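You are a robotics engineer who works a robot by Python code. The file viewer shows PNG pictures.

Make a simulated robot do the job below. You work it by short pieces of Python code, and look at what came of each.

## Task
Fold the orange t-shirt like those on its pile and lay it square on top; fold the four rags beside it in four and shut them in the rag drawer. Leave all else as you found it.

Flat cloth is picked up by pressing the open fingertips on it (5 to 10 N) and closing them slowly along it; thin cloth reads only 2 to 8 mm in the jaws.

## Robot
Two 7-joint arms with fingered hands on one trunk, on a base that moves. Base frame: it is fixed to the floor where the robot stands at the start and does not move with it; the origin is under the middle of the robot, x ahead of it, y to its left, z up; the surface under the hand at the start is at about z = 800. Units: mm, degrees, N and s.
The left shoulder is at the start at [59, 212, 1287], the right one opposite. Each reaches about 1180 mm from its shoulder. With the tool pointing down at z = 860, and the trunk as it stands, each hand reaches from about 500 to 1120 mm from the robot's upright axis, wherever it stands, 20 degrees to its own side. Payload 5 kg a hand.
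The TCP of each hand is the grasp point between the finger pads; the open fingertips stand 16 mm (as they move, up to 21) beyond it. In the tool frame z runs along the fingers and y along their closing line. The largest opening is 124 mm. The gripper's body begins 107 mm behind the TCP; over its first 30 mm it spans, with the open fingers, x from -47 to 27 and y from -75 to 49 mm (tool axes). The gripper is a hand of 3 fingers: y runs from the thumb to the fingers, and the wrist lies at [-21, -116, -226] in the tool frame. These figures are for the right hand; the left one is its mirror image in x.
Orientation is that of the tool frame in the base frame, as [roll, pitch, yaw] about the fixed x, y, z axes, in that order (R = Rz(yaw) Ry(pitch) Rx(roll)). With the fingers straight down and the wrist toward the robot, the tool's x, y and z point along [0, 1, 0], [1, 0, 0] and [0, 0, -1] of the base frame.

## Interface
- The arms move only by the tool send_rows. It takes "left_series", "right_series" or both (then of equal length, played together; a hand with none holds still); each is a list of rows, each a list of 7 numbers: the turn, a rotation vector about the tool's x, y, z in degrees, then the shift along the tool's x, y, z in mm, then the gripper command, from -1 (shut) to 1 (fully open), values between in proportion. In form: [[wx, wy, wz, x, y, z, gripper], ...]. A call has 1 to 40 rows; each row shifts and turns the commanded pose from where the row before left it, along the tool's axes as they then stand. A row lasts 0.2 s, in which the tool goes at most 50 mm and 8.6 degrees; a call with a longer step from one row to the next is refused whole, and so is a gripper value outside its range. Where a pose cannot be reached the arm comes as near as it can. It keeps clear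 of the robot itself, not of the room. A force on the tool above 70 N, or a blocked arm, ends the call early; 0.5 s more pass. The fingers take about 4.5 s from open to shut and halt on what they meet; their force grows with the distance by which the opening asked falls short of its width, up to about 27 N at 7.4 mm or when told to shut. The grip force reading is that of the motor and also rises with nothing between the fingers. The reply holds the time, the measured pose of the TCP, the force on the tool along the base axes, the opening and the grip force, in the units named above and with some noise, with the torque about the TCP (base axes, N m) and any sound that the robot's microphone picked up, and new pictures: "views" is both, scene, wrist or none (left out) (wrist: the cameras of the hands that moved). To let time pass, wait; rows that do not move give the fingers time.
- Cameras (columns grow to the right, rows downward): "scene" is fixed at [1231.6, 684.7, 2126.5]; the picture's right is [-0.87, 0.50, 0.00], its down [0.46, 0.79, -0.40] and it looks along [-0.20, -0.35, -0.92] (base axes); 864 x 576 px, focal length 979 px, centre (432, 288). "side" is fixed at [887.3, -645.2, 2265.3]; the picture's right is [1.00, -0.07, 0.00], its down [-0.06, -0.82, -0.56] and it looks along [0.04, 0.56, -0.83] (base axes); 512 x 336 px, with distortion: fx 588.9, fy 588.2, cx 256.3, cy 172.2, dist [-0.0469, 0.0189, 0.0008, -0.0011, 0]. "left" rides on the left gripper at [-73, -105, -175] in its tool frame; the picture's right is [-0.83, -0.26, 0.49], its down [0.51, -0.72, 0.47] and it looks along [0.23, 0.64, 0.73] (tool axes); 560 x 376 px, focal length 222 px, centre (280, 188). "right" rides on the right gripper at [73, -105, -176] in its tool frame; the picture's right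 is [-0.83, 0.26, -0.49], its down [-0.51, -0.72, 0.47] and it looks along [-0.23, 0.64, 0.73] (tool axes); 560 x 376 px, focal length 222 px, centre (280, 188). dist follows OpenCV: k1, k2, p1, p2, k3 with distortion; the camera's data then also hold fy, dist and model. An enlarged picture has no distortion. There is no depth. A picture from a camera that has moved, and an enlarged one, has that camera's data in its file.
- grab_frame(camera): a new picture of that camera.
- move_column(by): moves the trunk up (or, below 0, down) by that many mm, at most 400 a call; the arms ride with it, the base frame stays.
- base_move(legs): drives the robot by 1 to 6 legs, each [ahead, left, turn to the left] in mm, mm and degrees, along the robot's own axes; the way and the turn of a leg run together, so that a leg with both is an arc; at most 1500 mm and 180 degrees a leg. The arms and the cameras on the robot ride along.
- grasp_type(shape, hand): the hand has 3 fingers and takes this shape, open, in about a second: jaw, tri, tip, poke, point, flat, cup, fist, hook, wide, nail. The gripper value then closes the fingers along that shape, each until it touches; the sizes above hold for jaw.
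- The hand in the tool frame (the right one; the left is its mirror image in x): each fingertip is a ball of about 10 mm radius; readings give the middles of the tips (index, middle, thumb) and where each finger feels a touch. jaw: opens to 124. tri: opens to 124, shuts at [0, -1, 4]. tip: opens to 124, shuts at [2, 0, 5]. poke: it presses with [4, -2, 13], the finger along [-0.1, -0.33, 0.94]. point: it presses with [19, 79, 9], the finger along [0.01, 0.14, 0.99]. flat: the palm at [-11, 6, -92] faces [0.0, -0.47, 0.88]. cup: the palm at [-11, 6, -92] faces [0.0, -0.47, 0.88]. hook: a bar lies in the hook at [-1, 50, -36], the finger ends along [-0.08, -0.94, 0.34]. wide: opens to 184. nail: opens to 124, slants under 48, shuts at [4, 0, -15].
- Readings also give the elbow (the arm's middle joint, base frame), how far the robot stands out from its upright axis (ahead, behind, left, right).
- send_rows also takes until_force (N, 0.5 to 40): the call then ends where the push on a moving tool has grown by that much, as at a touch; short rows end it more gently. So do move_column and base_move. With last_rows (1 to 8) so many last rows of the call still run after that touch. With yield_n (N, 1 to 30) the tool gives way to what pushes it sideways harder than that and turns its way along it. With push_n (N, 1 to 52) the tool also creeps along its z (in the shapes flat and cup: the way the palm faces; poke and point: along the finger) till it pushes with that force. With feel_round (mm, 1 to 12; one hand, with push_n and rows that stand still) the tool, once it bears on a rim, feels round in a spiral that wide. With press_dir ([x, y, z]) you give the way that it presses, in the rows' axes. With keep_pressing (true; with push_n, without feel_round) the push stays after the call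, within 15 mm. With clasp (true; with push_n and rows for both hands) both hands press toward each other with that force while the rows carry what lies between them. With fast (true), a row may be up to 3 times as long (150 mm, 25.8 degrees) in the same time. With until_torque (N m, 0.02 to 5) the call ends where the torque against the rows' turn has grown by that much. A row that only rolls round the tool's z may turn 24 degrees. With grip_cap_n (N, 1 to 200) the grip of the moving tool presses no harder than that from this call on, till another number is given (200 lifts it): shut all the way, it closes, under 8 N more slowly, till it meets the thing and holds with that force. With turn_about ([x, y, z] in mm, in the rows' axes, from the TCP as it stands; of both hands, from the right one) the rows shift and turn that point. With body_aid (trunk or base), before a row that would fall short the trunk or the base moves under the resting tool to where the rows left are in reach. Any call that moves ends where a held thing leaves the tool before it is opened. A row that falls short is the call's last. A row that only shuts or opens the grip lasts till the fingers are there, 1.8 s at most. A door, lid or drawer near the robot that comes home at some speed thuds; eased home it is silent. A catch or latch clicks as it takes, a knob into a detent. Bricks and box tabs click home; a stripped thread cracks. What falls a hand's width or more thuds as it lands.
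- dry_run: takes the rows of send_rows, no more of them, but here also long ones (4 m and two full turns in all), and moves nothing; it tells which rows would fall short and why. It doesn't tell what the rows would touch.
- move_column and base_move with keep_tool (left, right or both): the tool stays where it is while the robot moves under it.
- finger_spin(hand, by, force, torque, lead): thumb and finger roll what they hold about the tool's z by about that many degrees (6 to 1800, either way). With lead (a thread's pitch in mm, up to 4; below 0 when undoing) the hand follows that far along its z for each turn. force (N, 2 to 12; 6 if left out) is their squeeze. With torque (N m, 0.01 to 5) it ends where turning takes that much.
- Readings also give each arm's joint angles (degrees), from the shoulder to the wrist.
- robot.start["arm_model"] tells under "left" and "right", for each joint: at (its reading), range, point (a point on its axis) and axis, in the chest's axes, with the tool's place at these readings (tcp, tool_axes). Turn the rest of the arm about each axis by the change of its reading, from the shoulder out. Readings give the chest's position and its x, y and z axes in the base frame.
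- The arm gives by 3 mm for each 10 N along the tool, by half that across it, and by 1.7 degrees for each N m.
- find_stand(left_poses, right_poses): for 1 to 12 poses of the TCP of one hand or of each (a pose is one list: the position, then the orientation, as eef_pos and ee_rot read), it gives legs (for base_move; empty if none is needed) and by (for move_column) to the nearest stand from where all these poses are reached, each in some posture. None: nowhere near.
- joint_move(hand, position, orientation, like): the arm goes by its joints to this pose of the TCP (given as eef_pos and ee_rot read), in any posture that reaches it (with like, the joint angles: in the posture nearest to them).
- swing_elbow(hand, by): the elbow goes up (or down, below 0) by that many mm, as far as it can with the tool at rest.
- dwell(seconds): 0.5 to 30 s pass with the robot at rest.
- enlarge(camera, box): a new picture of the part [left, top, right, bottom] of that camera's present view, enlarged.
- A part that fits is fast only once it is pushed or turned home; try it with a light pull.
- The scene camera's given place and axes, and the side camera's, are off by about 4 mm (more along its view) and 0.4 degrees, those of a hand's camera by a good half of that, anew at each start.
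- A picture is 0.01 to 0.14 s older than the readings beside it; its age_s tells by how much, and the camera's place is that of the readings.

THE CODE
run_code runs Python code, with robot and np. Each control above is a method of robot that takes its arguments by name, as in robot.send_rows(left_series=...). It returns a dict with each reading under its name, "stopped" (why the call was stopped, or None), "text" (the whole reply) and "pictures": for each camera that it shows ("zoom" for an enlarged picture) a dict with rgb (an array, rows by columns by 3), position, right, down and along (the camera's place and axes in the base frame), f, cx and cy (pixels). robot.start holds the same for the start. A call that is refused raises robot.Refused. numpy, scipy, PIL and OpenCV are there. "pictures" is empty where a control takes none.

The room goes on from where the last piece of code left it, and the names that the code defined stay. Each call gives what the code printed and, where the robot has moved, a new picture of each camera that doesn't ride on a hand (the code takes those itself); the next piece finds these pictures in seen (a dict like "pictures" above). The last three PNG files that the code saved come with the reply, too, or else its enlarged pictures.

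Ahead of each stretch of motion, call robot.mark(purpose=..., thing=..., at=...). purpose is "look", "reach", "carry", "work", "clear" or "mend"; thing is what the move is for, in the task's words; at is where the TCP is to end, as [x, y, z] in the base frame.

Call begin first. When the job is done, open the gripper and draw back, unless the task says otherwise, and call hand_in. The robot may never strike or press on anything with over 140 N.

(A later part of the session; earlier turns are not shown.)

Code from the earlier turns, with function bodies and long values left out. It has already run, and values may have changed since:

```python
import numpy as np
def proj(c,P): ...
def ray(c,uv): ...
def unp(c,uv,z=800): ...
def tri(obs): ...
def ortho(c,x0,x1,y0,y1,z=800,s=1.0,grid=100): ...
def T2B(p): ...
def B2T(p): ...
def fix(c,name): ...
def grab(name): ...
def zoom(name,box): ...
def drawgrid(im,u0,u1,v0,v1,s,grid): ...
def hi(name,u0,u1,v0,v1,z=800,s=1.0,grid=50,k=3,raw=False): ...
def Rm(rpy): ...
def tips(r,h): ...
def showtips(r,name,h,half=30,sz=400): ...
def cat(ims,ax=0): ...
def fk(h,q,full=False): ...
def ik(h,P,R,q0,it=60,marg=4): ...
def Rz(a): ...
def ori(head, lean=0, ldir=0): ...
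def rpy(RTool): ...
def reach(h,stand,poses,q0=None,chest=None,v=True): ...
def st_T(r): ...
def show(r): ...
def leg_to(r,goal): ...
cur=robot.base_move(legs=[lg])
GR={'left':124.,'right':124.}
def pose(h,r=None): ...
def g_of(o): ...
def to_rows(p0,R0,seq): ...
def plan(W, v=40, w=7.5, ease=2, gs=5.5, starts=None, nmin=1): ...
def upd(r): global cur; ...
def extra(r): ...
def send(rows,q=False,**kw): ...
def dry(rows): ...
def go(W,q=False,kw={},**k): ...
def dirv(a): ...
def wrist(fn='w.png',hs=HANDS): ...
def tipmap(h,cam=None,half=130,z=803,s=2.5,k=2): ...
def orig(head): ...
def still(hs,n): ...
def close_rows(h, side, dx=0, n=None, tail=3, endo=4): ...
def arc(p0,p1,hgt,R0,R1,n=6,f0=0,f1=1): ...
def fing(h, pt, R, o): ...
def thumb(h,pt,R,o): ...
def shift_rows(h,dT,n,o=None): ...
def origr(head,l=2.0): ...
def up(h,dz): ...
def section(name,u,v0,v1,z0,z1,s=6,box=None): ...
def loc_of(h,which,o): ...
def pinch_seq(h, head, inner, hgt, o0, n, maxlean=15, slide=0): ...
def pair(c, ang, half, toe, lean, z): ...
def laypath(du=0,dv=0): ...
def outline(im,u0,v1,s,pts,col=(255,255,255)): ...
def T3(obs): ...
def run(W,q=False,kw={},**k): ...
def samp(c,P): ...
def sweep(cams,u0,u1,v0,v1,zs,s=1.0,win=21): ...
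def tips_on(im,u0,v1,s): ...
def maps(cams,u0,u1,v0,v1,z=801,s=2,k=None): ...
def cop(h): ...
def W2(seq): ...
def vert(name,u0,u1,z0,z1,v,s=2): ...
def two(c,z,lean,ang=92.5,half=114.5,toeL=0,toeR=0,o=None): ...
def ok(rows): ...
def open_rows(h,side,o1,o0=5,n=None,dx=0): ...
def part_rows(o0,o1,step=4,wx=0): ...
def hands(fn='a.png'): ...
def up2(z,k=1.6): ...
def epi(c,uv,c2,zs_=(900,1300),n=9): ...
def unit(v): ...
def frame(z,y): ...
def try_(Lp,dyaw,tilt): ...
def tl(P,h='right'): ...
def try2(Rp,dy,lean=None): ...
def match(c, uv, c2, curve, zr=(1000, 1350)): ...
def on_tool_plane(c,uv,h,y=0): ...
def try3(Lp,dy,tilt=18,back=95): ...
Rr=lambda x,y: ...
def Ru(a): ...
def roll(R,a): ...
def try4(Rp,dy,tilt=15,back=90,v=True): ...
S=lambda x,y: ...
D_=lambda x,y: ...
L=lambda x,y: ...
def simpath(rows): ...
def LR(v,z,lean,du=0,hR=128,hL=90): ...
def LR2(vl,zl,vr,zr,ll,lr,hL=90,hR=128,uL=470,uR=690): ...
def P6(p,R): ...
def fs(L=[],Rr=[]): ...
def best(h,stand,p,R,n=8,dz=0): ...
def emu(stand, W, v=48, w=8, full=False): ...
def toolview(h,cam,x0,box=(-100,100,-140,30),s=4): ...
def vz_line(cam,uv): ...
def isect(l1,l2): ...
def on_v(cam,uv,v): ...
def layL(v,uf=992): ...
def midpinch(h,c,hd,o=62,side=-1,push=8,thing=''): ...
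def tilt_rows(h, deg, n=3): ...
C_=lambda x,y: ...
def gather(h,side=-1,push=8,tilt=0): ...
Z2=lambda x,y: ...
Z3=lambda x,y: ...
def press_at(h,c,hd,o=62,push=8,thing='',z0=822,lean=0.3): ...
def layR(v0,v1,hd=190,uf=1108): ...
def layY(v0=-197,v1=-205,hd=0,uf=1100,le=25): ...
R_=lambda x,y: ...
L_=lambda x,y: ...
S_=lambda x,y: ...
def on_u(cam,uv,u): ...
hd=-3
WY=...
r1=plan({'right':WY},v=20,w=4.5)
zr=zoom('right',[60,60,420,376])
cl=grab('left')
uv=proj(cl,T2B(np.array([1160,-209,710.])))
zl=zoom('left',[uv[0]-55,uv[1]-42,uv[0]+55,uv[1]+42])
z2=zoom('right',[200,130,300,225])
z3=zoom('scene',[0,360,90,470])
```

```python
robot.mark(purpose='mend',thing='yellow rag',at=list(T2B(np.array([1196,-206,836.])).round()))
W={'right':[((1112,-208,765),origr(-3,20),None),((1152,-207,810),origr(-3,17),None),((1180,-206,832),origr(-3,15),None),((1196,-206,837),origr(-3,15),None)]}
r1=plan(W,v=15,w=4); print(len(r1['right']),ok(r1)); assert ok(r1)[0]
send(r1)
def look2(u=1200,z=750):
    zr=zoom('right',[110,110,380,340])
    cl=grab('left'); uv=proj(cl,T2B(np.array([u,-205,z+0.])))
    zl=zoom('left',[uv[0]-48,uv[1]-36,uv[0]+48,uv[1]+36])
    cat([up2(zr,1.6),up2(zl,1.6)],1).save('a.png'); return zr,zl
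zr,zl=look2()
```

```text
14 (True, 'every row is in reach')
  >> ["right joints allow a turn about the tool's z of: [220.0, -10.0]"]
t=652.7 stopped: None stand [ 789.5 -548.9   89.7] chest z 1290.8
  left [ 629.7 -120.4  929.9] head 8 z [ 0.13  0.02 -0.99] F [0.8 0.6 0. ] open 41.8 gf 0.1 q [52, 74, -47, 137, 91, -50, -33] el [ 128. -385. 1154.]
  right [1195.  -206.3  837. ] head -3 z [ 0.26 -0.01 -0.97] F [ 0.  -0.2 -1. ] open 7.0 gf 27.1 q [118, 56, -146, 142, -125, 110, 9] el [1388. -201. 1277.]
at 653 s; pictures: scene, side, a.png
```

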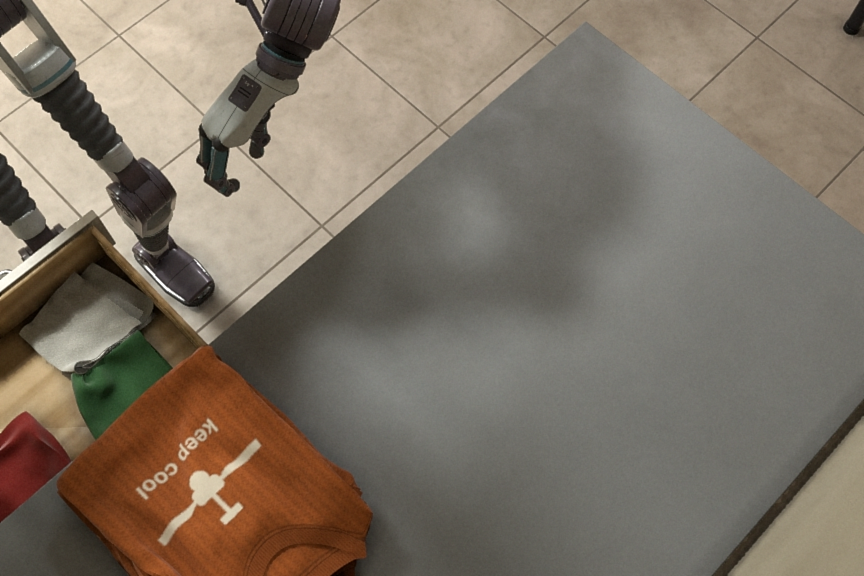

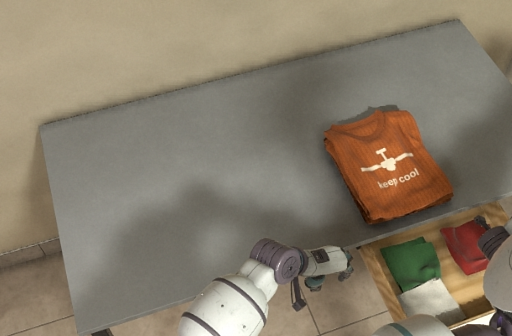

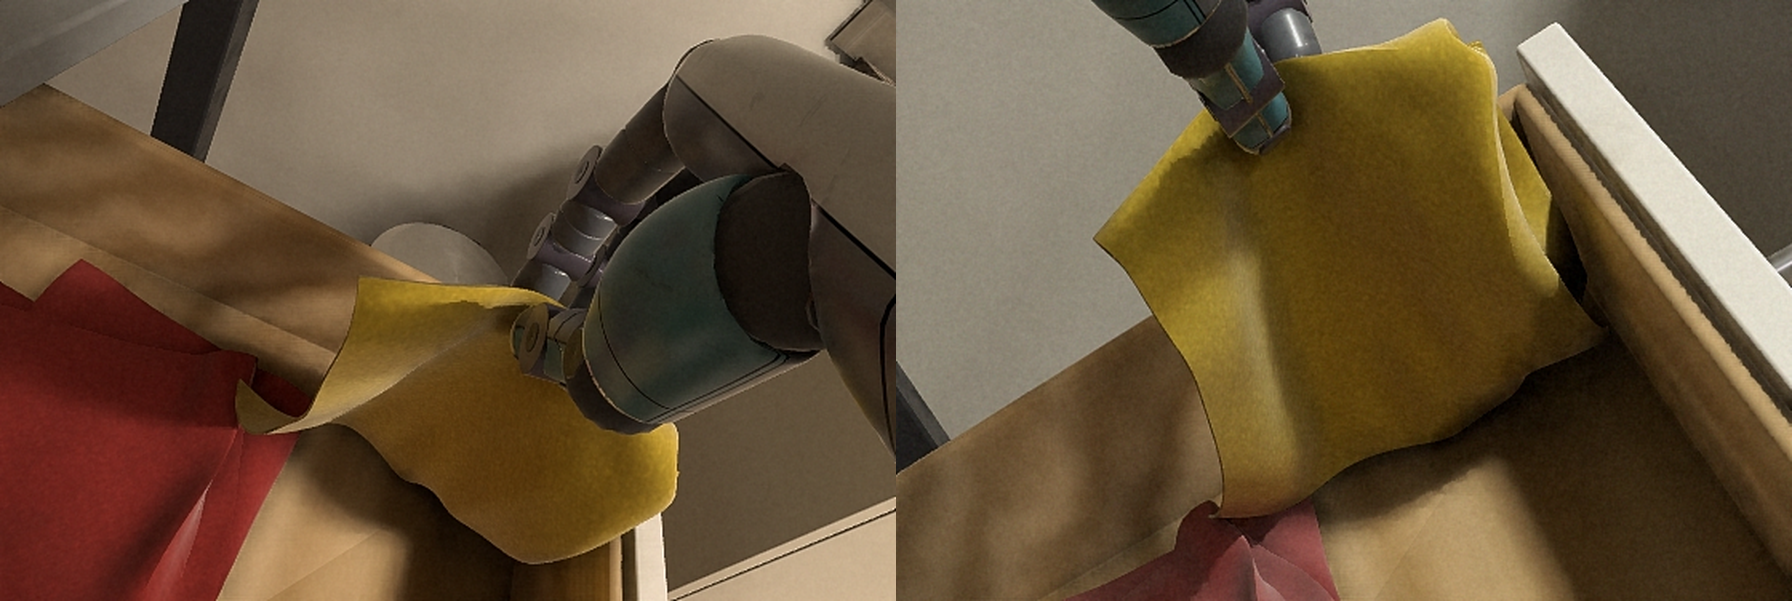

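```python
R_=lambda x,y:(zr,(x/1.6,y/1.6)); L_=lambda x,y:(zl,((x-896)/1.6,y/1.6))
print('far fold',T3([R_(358,278),L_(1094,237)]))
print('far belly',T3([R_(262,433),L_(1225,516)]))
print('far corner',T3([R_(240,380),L_(1211,502)]))
print('near top',T3([R_(677,470),L_(1478,42)]))
for u in (1195,1215,1235): print(u,'near hem',on_u(zl,((1604-896)/1.6,330/1.6),u),'near finger half',on_u(zl,((1560-896)/1.6,215/1.6),u),'mid bottom',on_u(zl,((1430-896)/1.6,440/1.6),u))
z2=zoom('left',[285,55,345,105]); up2(z2,2.2).save('b.png')
```

```text
far fold (array([1184.3, -140.3,  830. ]), array([0.4, 0.4]))
far belly (array([1184. , -136. ,  710.5]), array([5.6, 5.6]))
far corner (array([1208.8, -123.7,  703.4]), array([1.7, 1.7]))
near top (array([1172.7, -279.5,  820.3]), array([1.7, 1.7]))
1195 near hem [1195. -285.  690.] near finger half [1195. -285.  740.] mid bottom [1195. -212.  686.]
1215 near hem [1215. -287.  678.] near finger half [1215. -287.  729.] mid bottom [1215. -212.  674.]
1235 near hem [1235. -289.  666.] near finger half [1235. -289.  719.] mid bottom [1235. -212.  662.]
at 653 s; pictures: b.png
```

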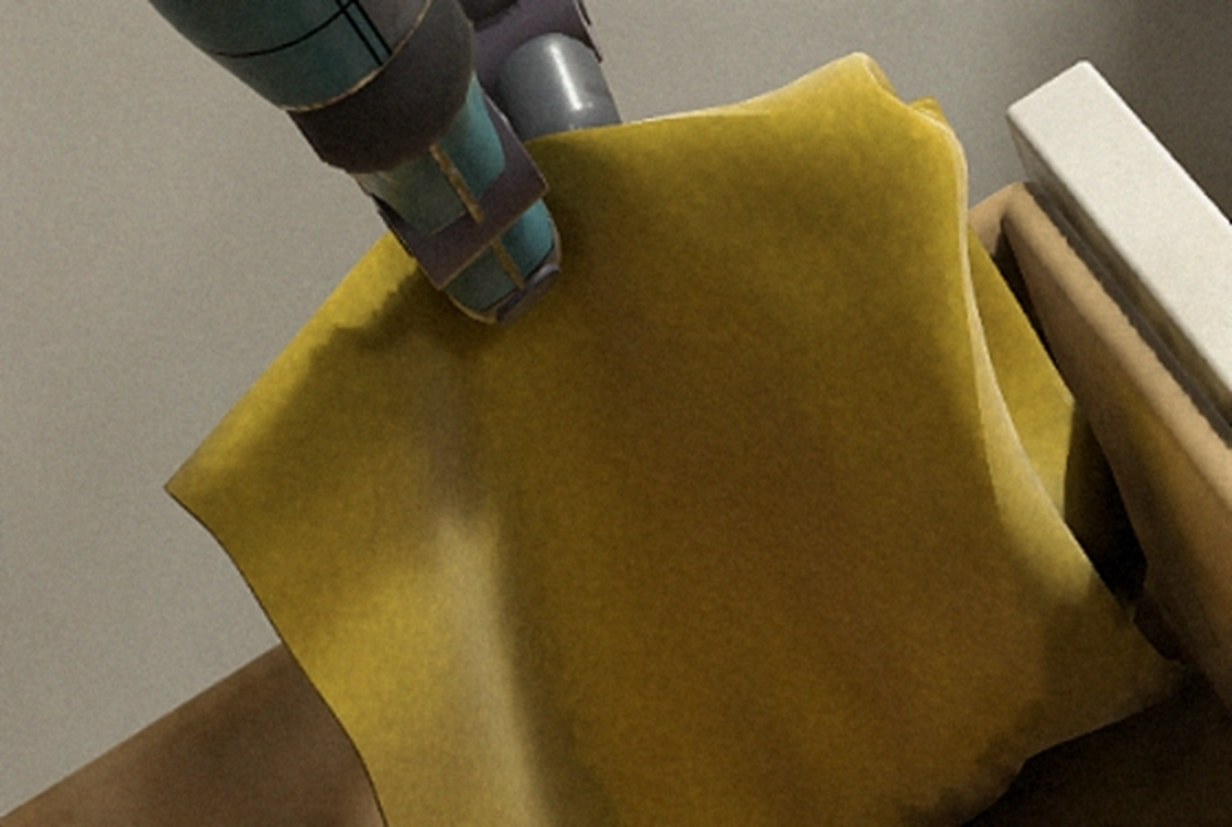

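```python
robot.mark(purpose='mend',thing='yellow rag',at=list(T2B(np.array([1130,-206,724.])).round()))
W={'right':[((1212,-205,842),origr(-3,15),None),((1227,-204,840),origr(-3,15),None),((1224,-204,827),origr(-3,15),None),((1201,-205,808),origr(-3,15),None),((1167,-205,777),origr(-3,16),None),((1142,-206,744),origr(-3,17),None),((1130,-206,724),origr(-3,18),None)]}
r1=plan(W,v=11,w=4); print(len(r1['right']),ok(r1)); assert ok(r1)[0]
send(r1)
zr,zl=look2(1150,715)
maps(['right','side'],980,1290,-320,-80,z=694,s=2.5).save('b.png')
up2(zoom('scene',[0,340,110,470]),1.3).save('c.png')
```

```text
20 (True, 'every row is in reach')
  >> ["right joints allow a turn about the tool's z of: [190.0, -50.0]"]
t=657.6 stopped: None stand [ 789.5 -549.    89.7] chest z 1291.0
  left [ 629.9 -120.6  930.1] head 8 z [ 0.13  0.02 -0.99] F [ 0.3  0.6 -0.1] open 41.8 gf 0.0 q [52, 74, -47, 137, 91, -50, -33] el [ 128. -384. 1155.]
  right [1130.3 -206.2  724.6] head -3 z [ 0.31 -0.02 -0.95] F [ 0.3 -0.1 -0.6] open 7.0 gf 26.5 q [98, 41, -137, 128, -123, 110, 18] el [1300. -132. 1161.]
at 658 s; pictures: scene, side, a.png, b.png, c.png
```

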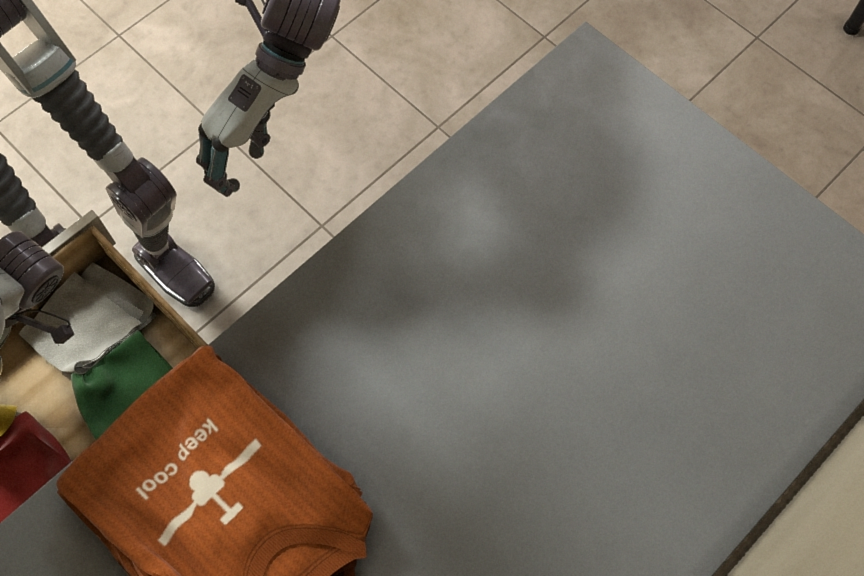

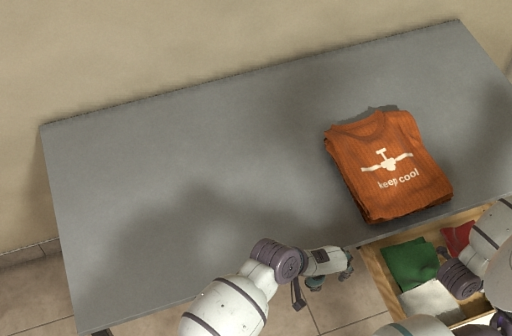

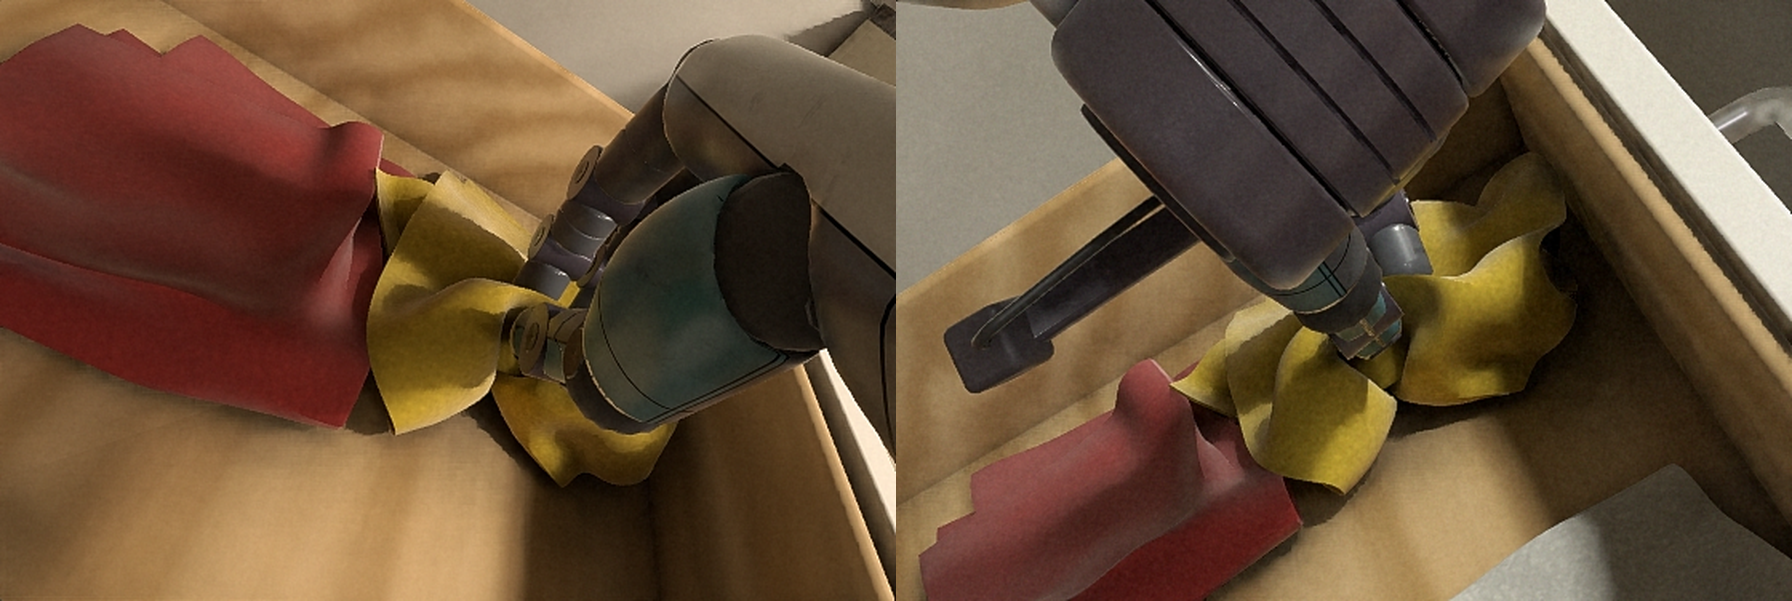

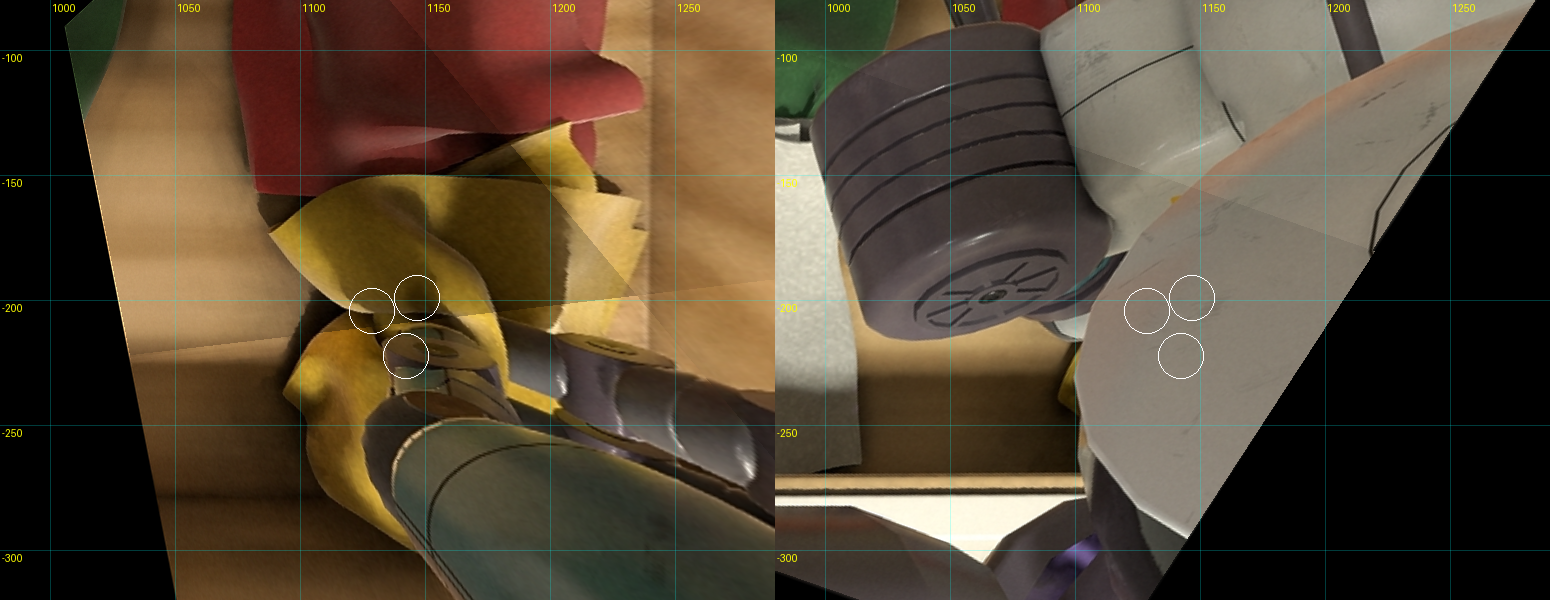

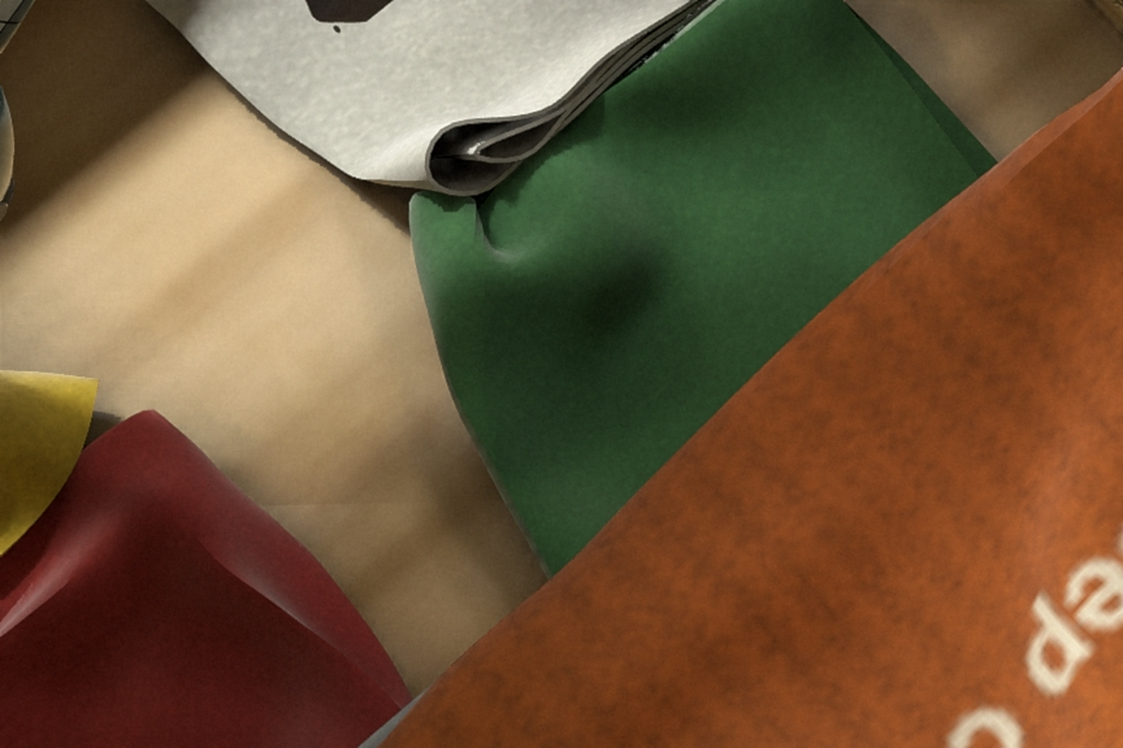

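```python
robot.mark(purpose='work',thing='yellow rag',at=list(T2B(np.array([1066,-206,724.])).round()))
GR['right']=7
W={'right':[((1120,-206,724),origr(-3,9),24),((1096,-205,722),origr(-3,1),26),((1066,-204,724),origr(-3,-3),26),((1062,-206,765),origr(0,-2),28),((1085,-215,815),origr(8,0),30)]}
r1=plan(W,v=11,w=4,gs=5); print(len(r1['right']),ok(r1)); assert ok(r1)[0]
send(r1)
zr,zl=look2(1150,700)
maps(['right','left'],980,1290,-320,-80,z=696,s=2.5).save('b.png')
up2(zoom('scene',[0,340,110,470]),1.3).save('c.png')
```

```text
20 (False, 'right hand would fall short: row 18, 19 (row 18: joint 4 at its end (1 is at the shoulder); short by 7.0 mm and 1.0 degrees; the last pose is in reach with the trunk moved by 50.0 mm; with body_aid the robot looks for a ')
Traceback (most recent call last):
  File "code227", line 4, in <module>
    r1=plan(W,v=11,w=4,gs=5); print(len(r1['right']),ok(r1)); assert ok(r1)[0]
                                                                     ~~~~~~^^^
AssertionError
at 658 s; pictures: scene, side
```

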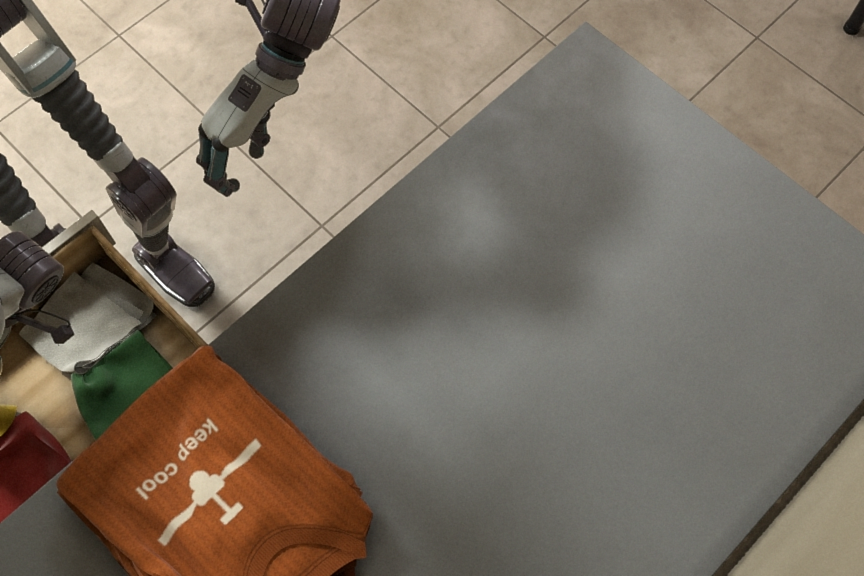

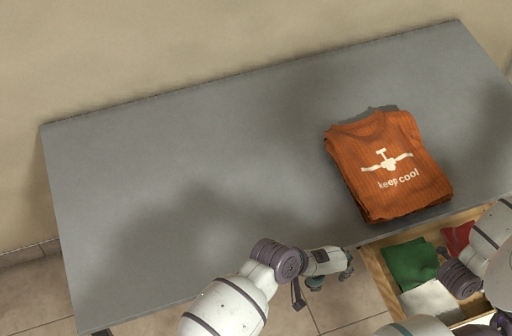

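```python
W={'right':[((1120,-206,724),origr(-3,9),24),((1096,-205,722),origr(-3,1),26),((1066,-204,724),origr(-3,-3),26),((1064,-200,762),origr(-3,-3),28),((1085,-165,815),origr(-6,-4),30)]}
r1=plan(W,v=11,w=4,gs=5); print(len(r1['right']),ok(r1)); assert ok(r1)[0]
send(r1)
zr,zl=look2(1150,700)
maps(['right','left'],980,1290,-320,-80,z=696,s=2.5).save('b.png')
up2(zoom('scene',[0,340,110,470]),1.3).save('c.png')
```

```text
21 (True, 'every row is in reach')
  >> ["right joints allow a turn about the tool's z of: [200.0, -20.0]"]
t=662.2 stopped: None stand [ 789.5 -548.9   89.7] chest z 1291.1
  left [ 629.8 -120.6  930. ] head 8 z [ 0.13  0.02 -0.99] F [-0.   0.6  0.1] open 41.8 gf 0.1 q [52, 74, -47, 137, 91, -50, -33] el [ 128. -384. 1155.]
  right [1085.6 -165.5  815. ] head -6 z [-0.07  0.01 -1.  ] F [-0.1 -0.4 -0.7] open 28.2 gf 0.0 q [111, 54, -130, 139, -120, 98, 8] el [1378. -190. 1250.]
at 662 s; pictures: scene, side, a.png, b.png, c.png
```

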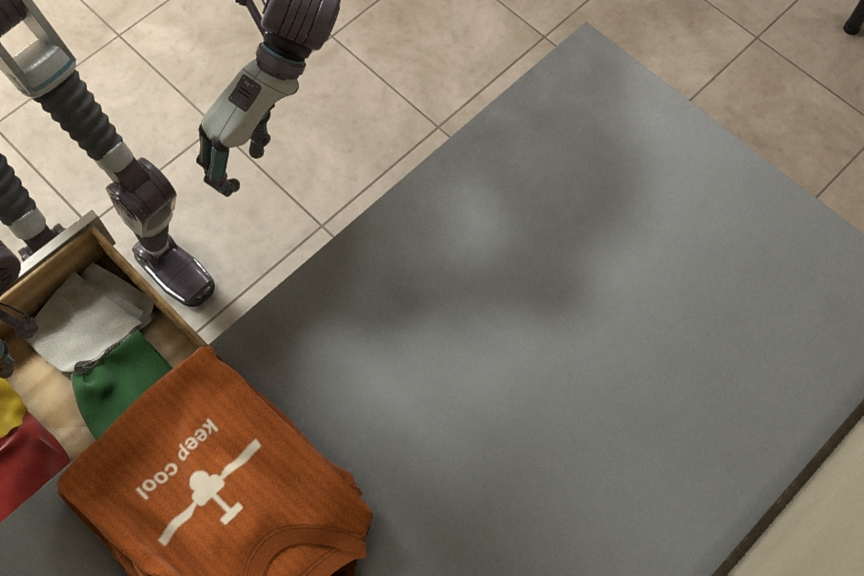

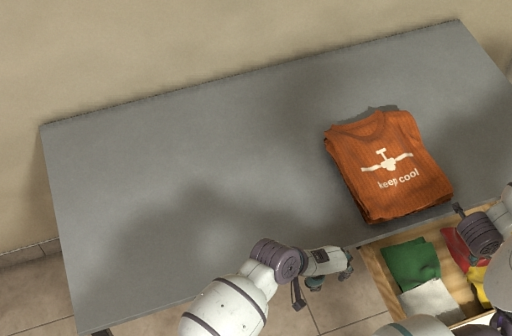

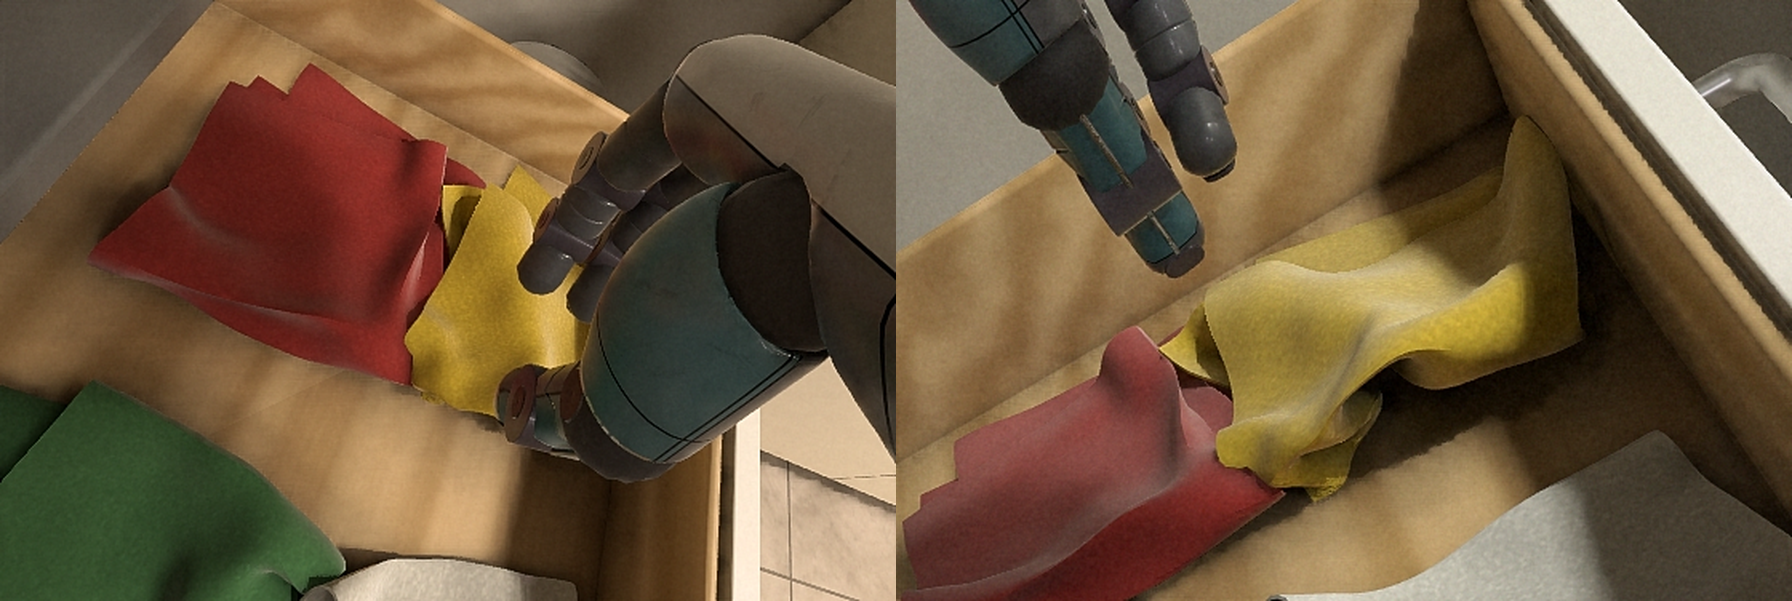

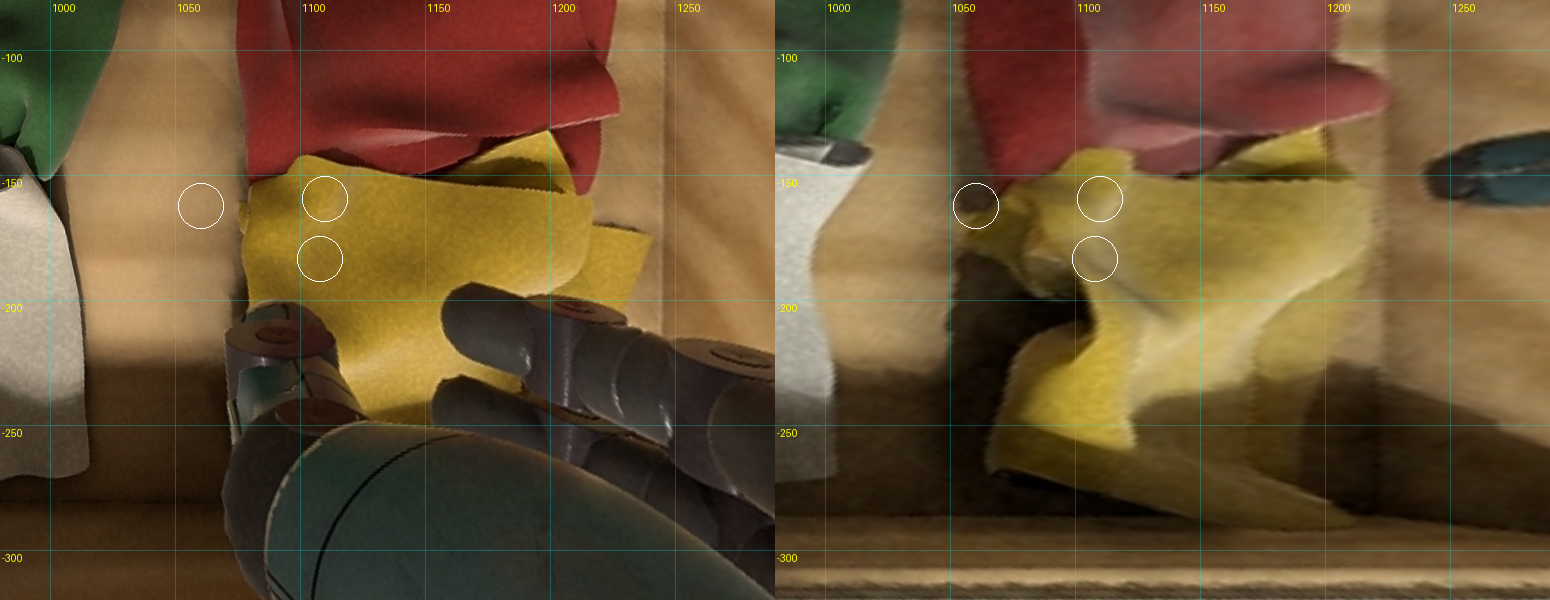

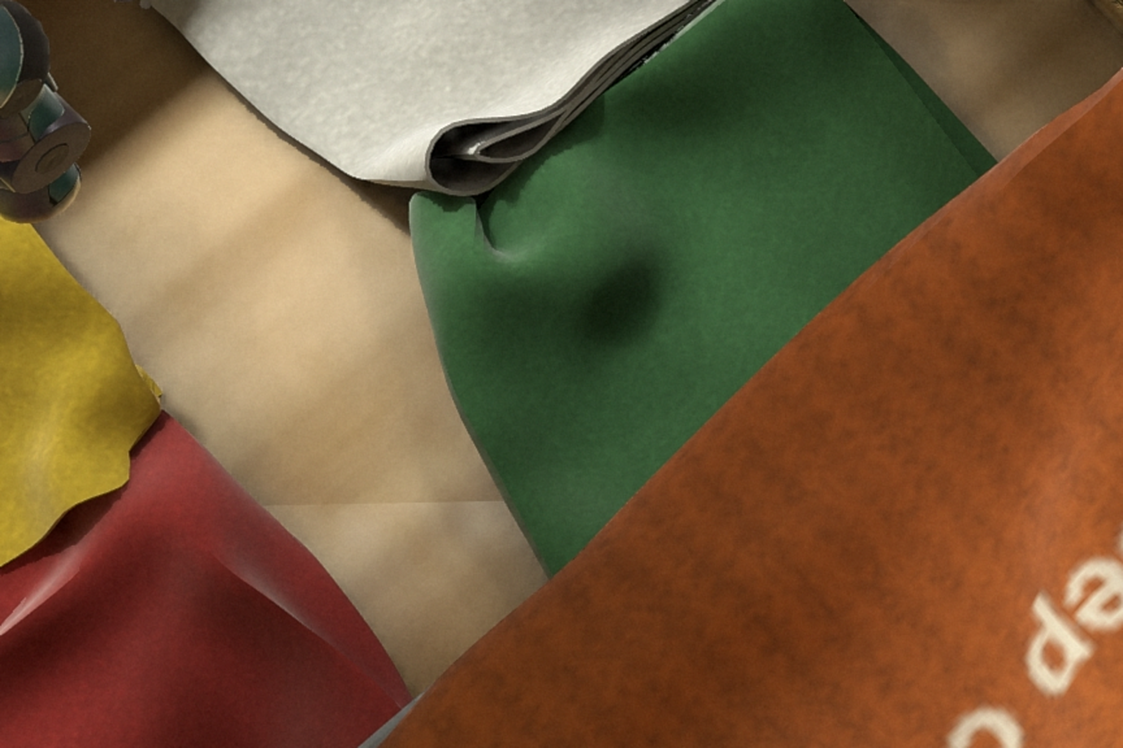

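```python
cl=grab('left'); uv=proj(cl,T2B(np.array([1140,-210,705.])))
zl=zoom('left',[uv[0]-36,uv[1]-24,uv[0]+36,uv[1]+24]); up2(zl,2.4).save('a.png')
zs=zoom('side',[450,245,510,315]); up2(zs,2.6).save('b.png')
zr=zoom('right',[205,150,325,290]); up2(zr,2.4).save('c.png')
```

```text
at 662 s; pictures: a.png, b.png, c.png
```

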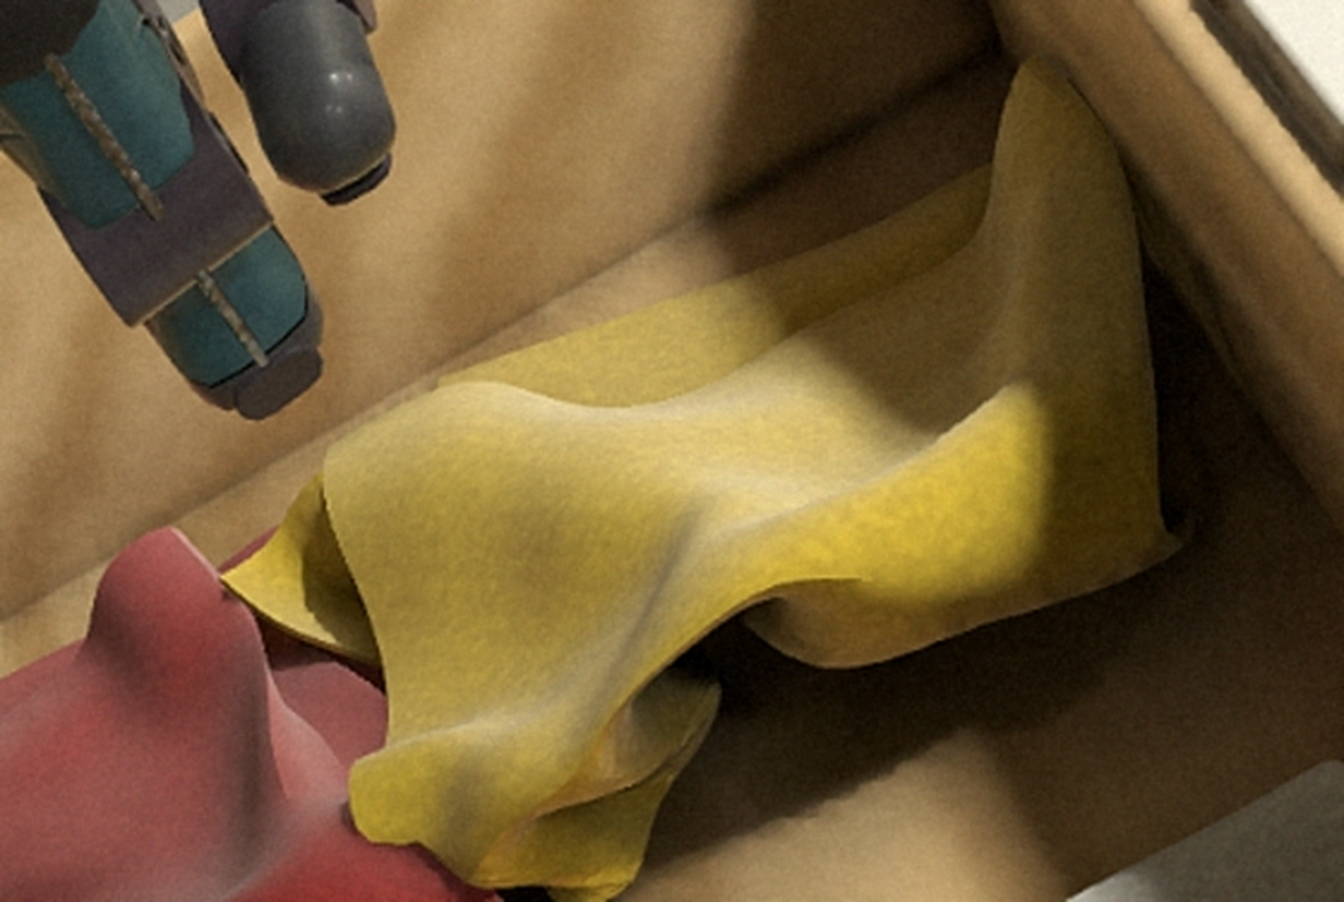

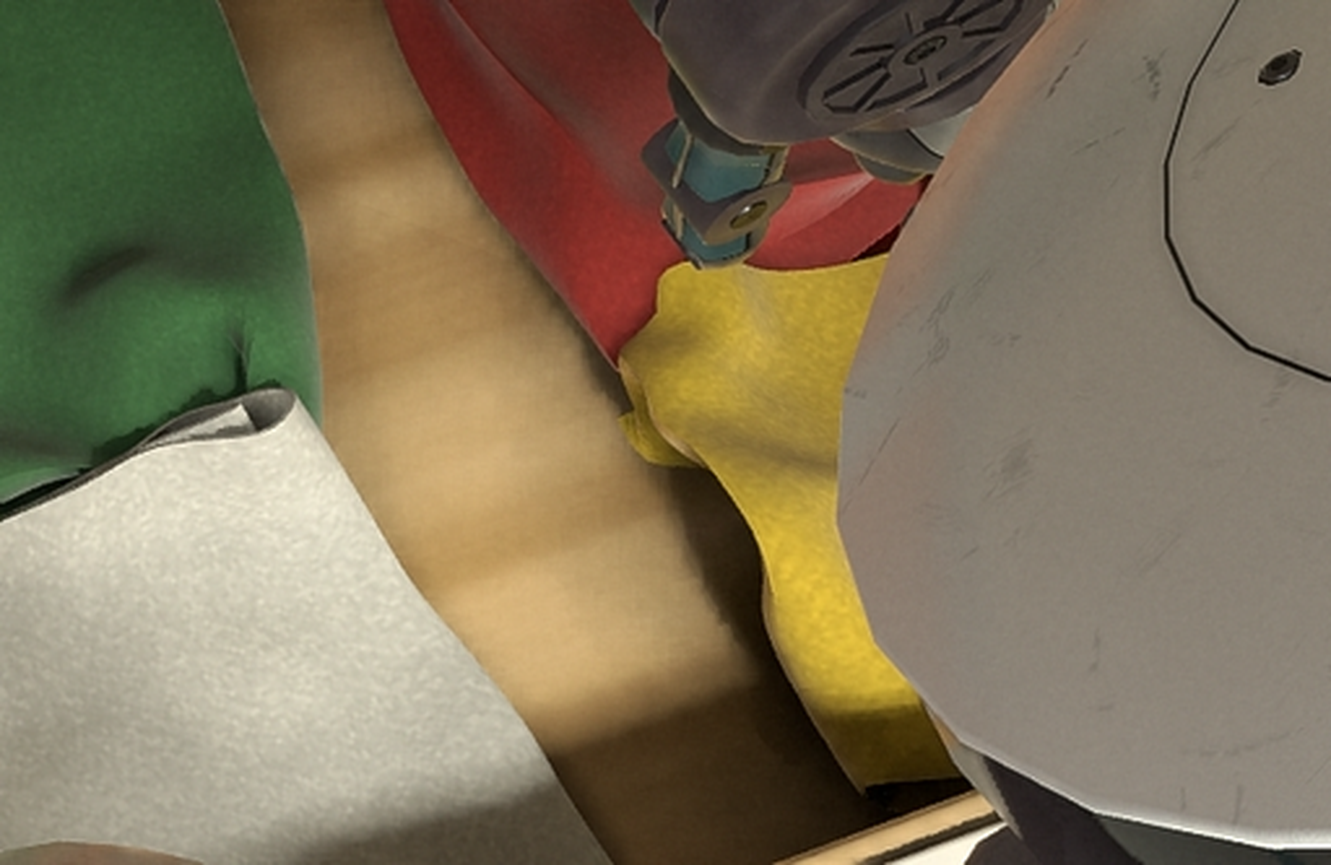

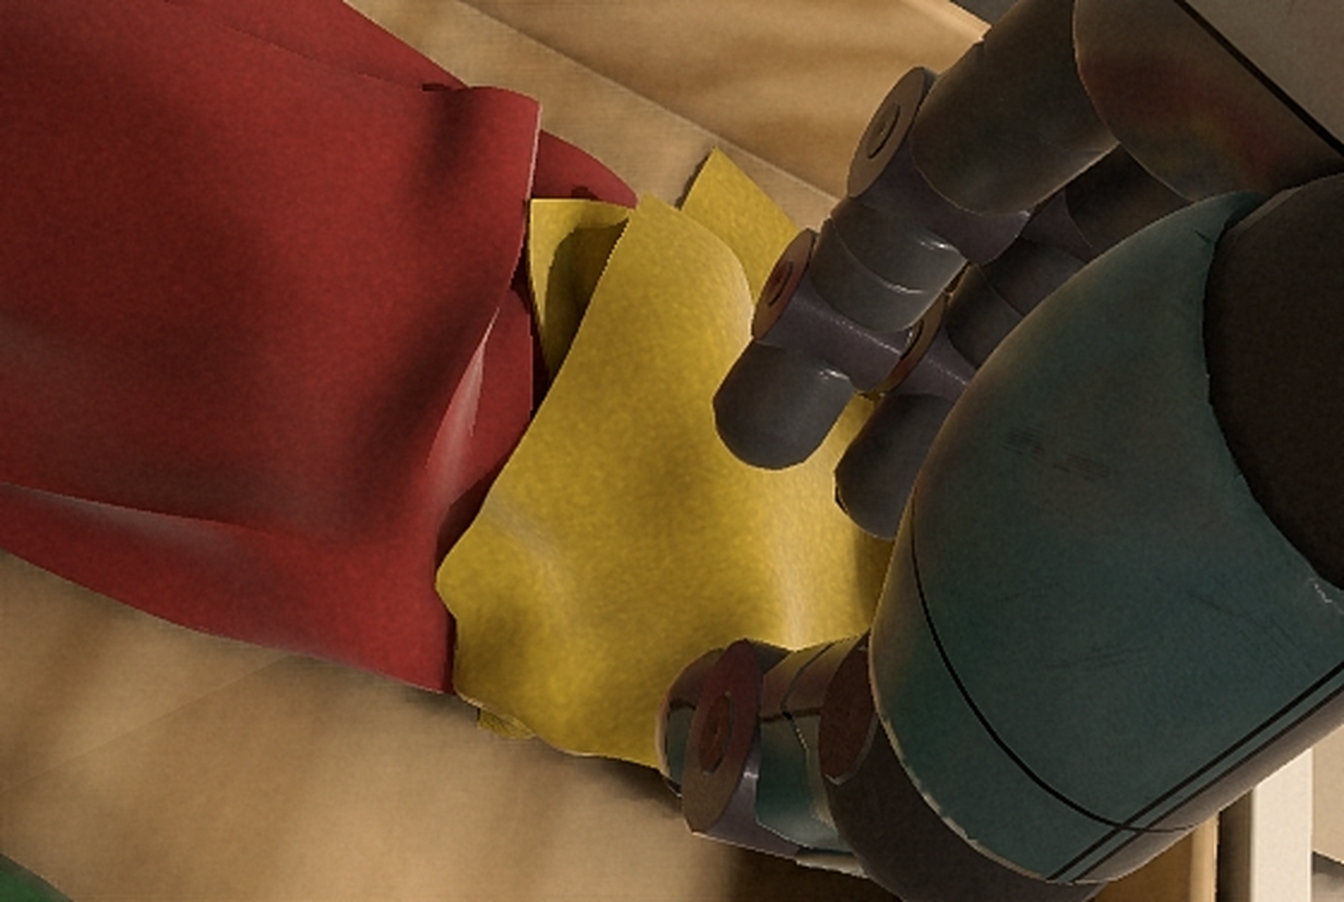

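```python
L_=lambda x,y:(zl,(x/2.4,y/2.4)); R_=lambda x,y:(zr,(x/2.4,y/2.4)); S_=lambda x,y:(zs,(x/2.6,y/2.6))
print('top far corner',T3([L_(330,450),R_(641,194)]))
print('lower outer corner',T3([L_(223,578),R_(531,200)]))
print('inner corner',T3([L_(441,379),R_(716,149)]))
print('far bump',T3([L_(352,790),R_(438,580),S_(665,275)]))
print('far fold',T3([L_(478,885),R_(455,688),S_(620,360)]))
print('far fold low',T3([L_(590,895),S_(620,420),R_(480,725)]))
print('arch',T3([L_(760,595),S_(762,560)]),T3([L_(690,640),S_(730,495)]))
print('near fold',T3([L_(1170,535),S_(864,785)]))
print('near belly',T3([L_(830,665),S_(765,620)]))
for u in (1150,1180,1200): print('near hem top',on_u(zl,(1030/2.4,60/2.4),u))
```

```text
top far corner (array([1213.8, -157.1,  698.5]), array([0.8, 0.8]))
lower outer corner (array([1199.4, -131.3,  695.2]), array([1., 1.]))
inner corner (array([1254.6, -178.7,  677.3]), array([1.6, 1.6]))
far bump (array([1095. , -140.3,  710. ]), array([2.9, 1.5, 2.8]))
far fold (array([1080.2, -152.5,  694.3]), array([2.6, 2.1, 3.5]))
far fold low (array([1077.6, -164.3,  683.9]), array([4.9, 4.9, 1.3]))
arch (array([1071.5, -211.5,  720.5]), array([0.4, 0.4])) (array([1072. , -197.5,  720.4]), array([2.9, 2.9]))
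near fold (array([1075.8, -263.9,  694.2]), array([4.5, 4.5]))
near belly (array([1075.9, -217.5,  699.5]), array([1.1, 1.1]))
near hem top [1150. -282.  731.]
near hem top [1180. -285.  714.]
near hem top [1200. -287.  702.]
at 662 s; pictures: none, as the robot has not moved
```

```python
c=np.array([1100,-204.])
W={'right':[((1094,-178,805),ori(-45),32),((c[0],c[1]+4,765),ori(-84),32),((c[0],c[1],735),ori(-90),32),((c[0],c[1],714),ori(-90),32)]}
r1=plan(W,v=16,w=7.5); print(len(r1['right']),ok(r1)); assert ok(r1)[0]
reach('right',st_T(cur),[(p,R) for p,R,o in W['right']],q0=cur['right_joint angles'])
robot.mark(purpose='mend',thing='yellow rag',at=list(T2B(np.array([1100,-204,708.])).round()))
send(r1)
r=send(still(['right'],3),push_n=5); print(cop('right'))
zr,zl=look2(1130,700)
```

```text
16 (True, 'every row is in reach')
right [1094 -178  805] err 0 0 [ 105.   56. -121.  129.  -98.   96.   32.] elbow [1381. -205. 1231.]
right [1100. -200.  765.] err 0 0 [  99.   62. -116.  122.  -86.   83.   52.] elbow [1412. -256. 1211.]
right [1100. -204.  735.] err 0 0 [  96.   62. -117.  120.  -86.   78.   55.] elbow [1411. -259. 1199.]
right [1100. -204.  714.] err 0 0 [  94.   61. -117.  118.  -87.   77.   54.] elbow [1405. -253. 1189.]
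  >> ["right joints allow a turn about the tool's z of: [110.0, -120.0]"]
t=665.7 stopped: None stand [ 789.5 -549.    89.7] chest z 1291.2
  left [ 629.7 -120.3  930. ] head 8 z [ 0.13  0.02 -0.99] F [-0.   0.3  0.1] open 41.8 gf 0.1 q [52, 74, -47, 137, 91, -50, -33] el [ 128. -384. 1155.]
  right [1099.5 -203.8  713.8] head -90 z [-0. -0. -1.] F [ 0.1 -0.1 -0.6] open 29.9 gf 0.1 q [96, 61, -118, 119, -87, 76, 55] el [1407. -247. 1190.]
  >> ['left_mean force: [0.14, 0.47, 0.23]', 'right_mean force: [0.09, -0.08, -0.39]', "right joints allow a turn about the tool's z of: [110.0, -120.0]"]
t=666.7 stopped: None stand [ 789.5 -549.    89.7] chest z 1291.2
  left [ 629.7 -120.4  930. ] head 8 z [ 0.13  0.02 -0.99] F [0.3 0.6 0.1] open 41.8 gf 0.0 q [52, 74, -47, 137, 91, -50, -33] el [ 128. -384. 1155.]
  right [1099.2 -204.2  709.3] head -90 z [-0. -0. -1.] F [ 0.  -0.2 -0.1] open 29.9 gf 0.1 q [95, 61, -118, 118, -87, 76, 55] el [1406. -246. 1188.]
-52.4
at 667 s; pictures: scene, side, a.png
```

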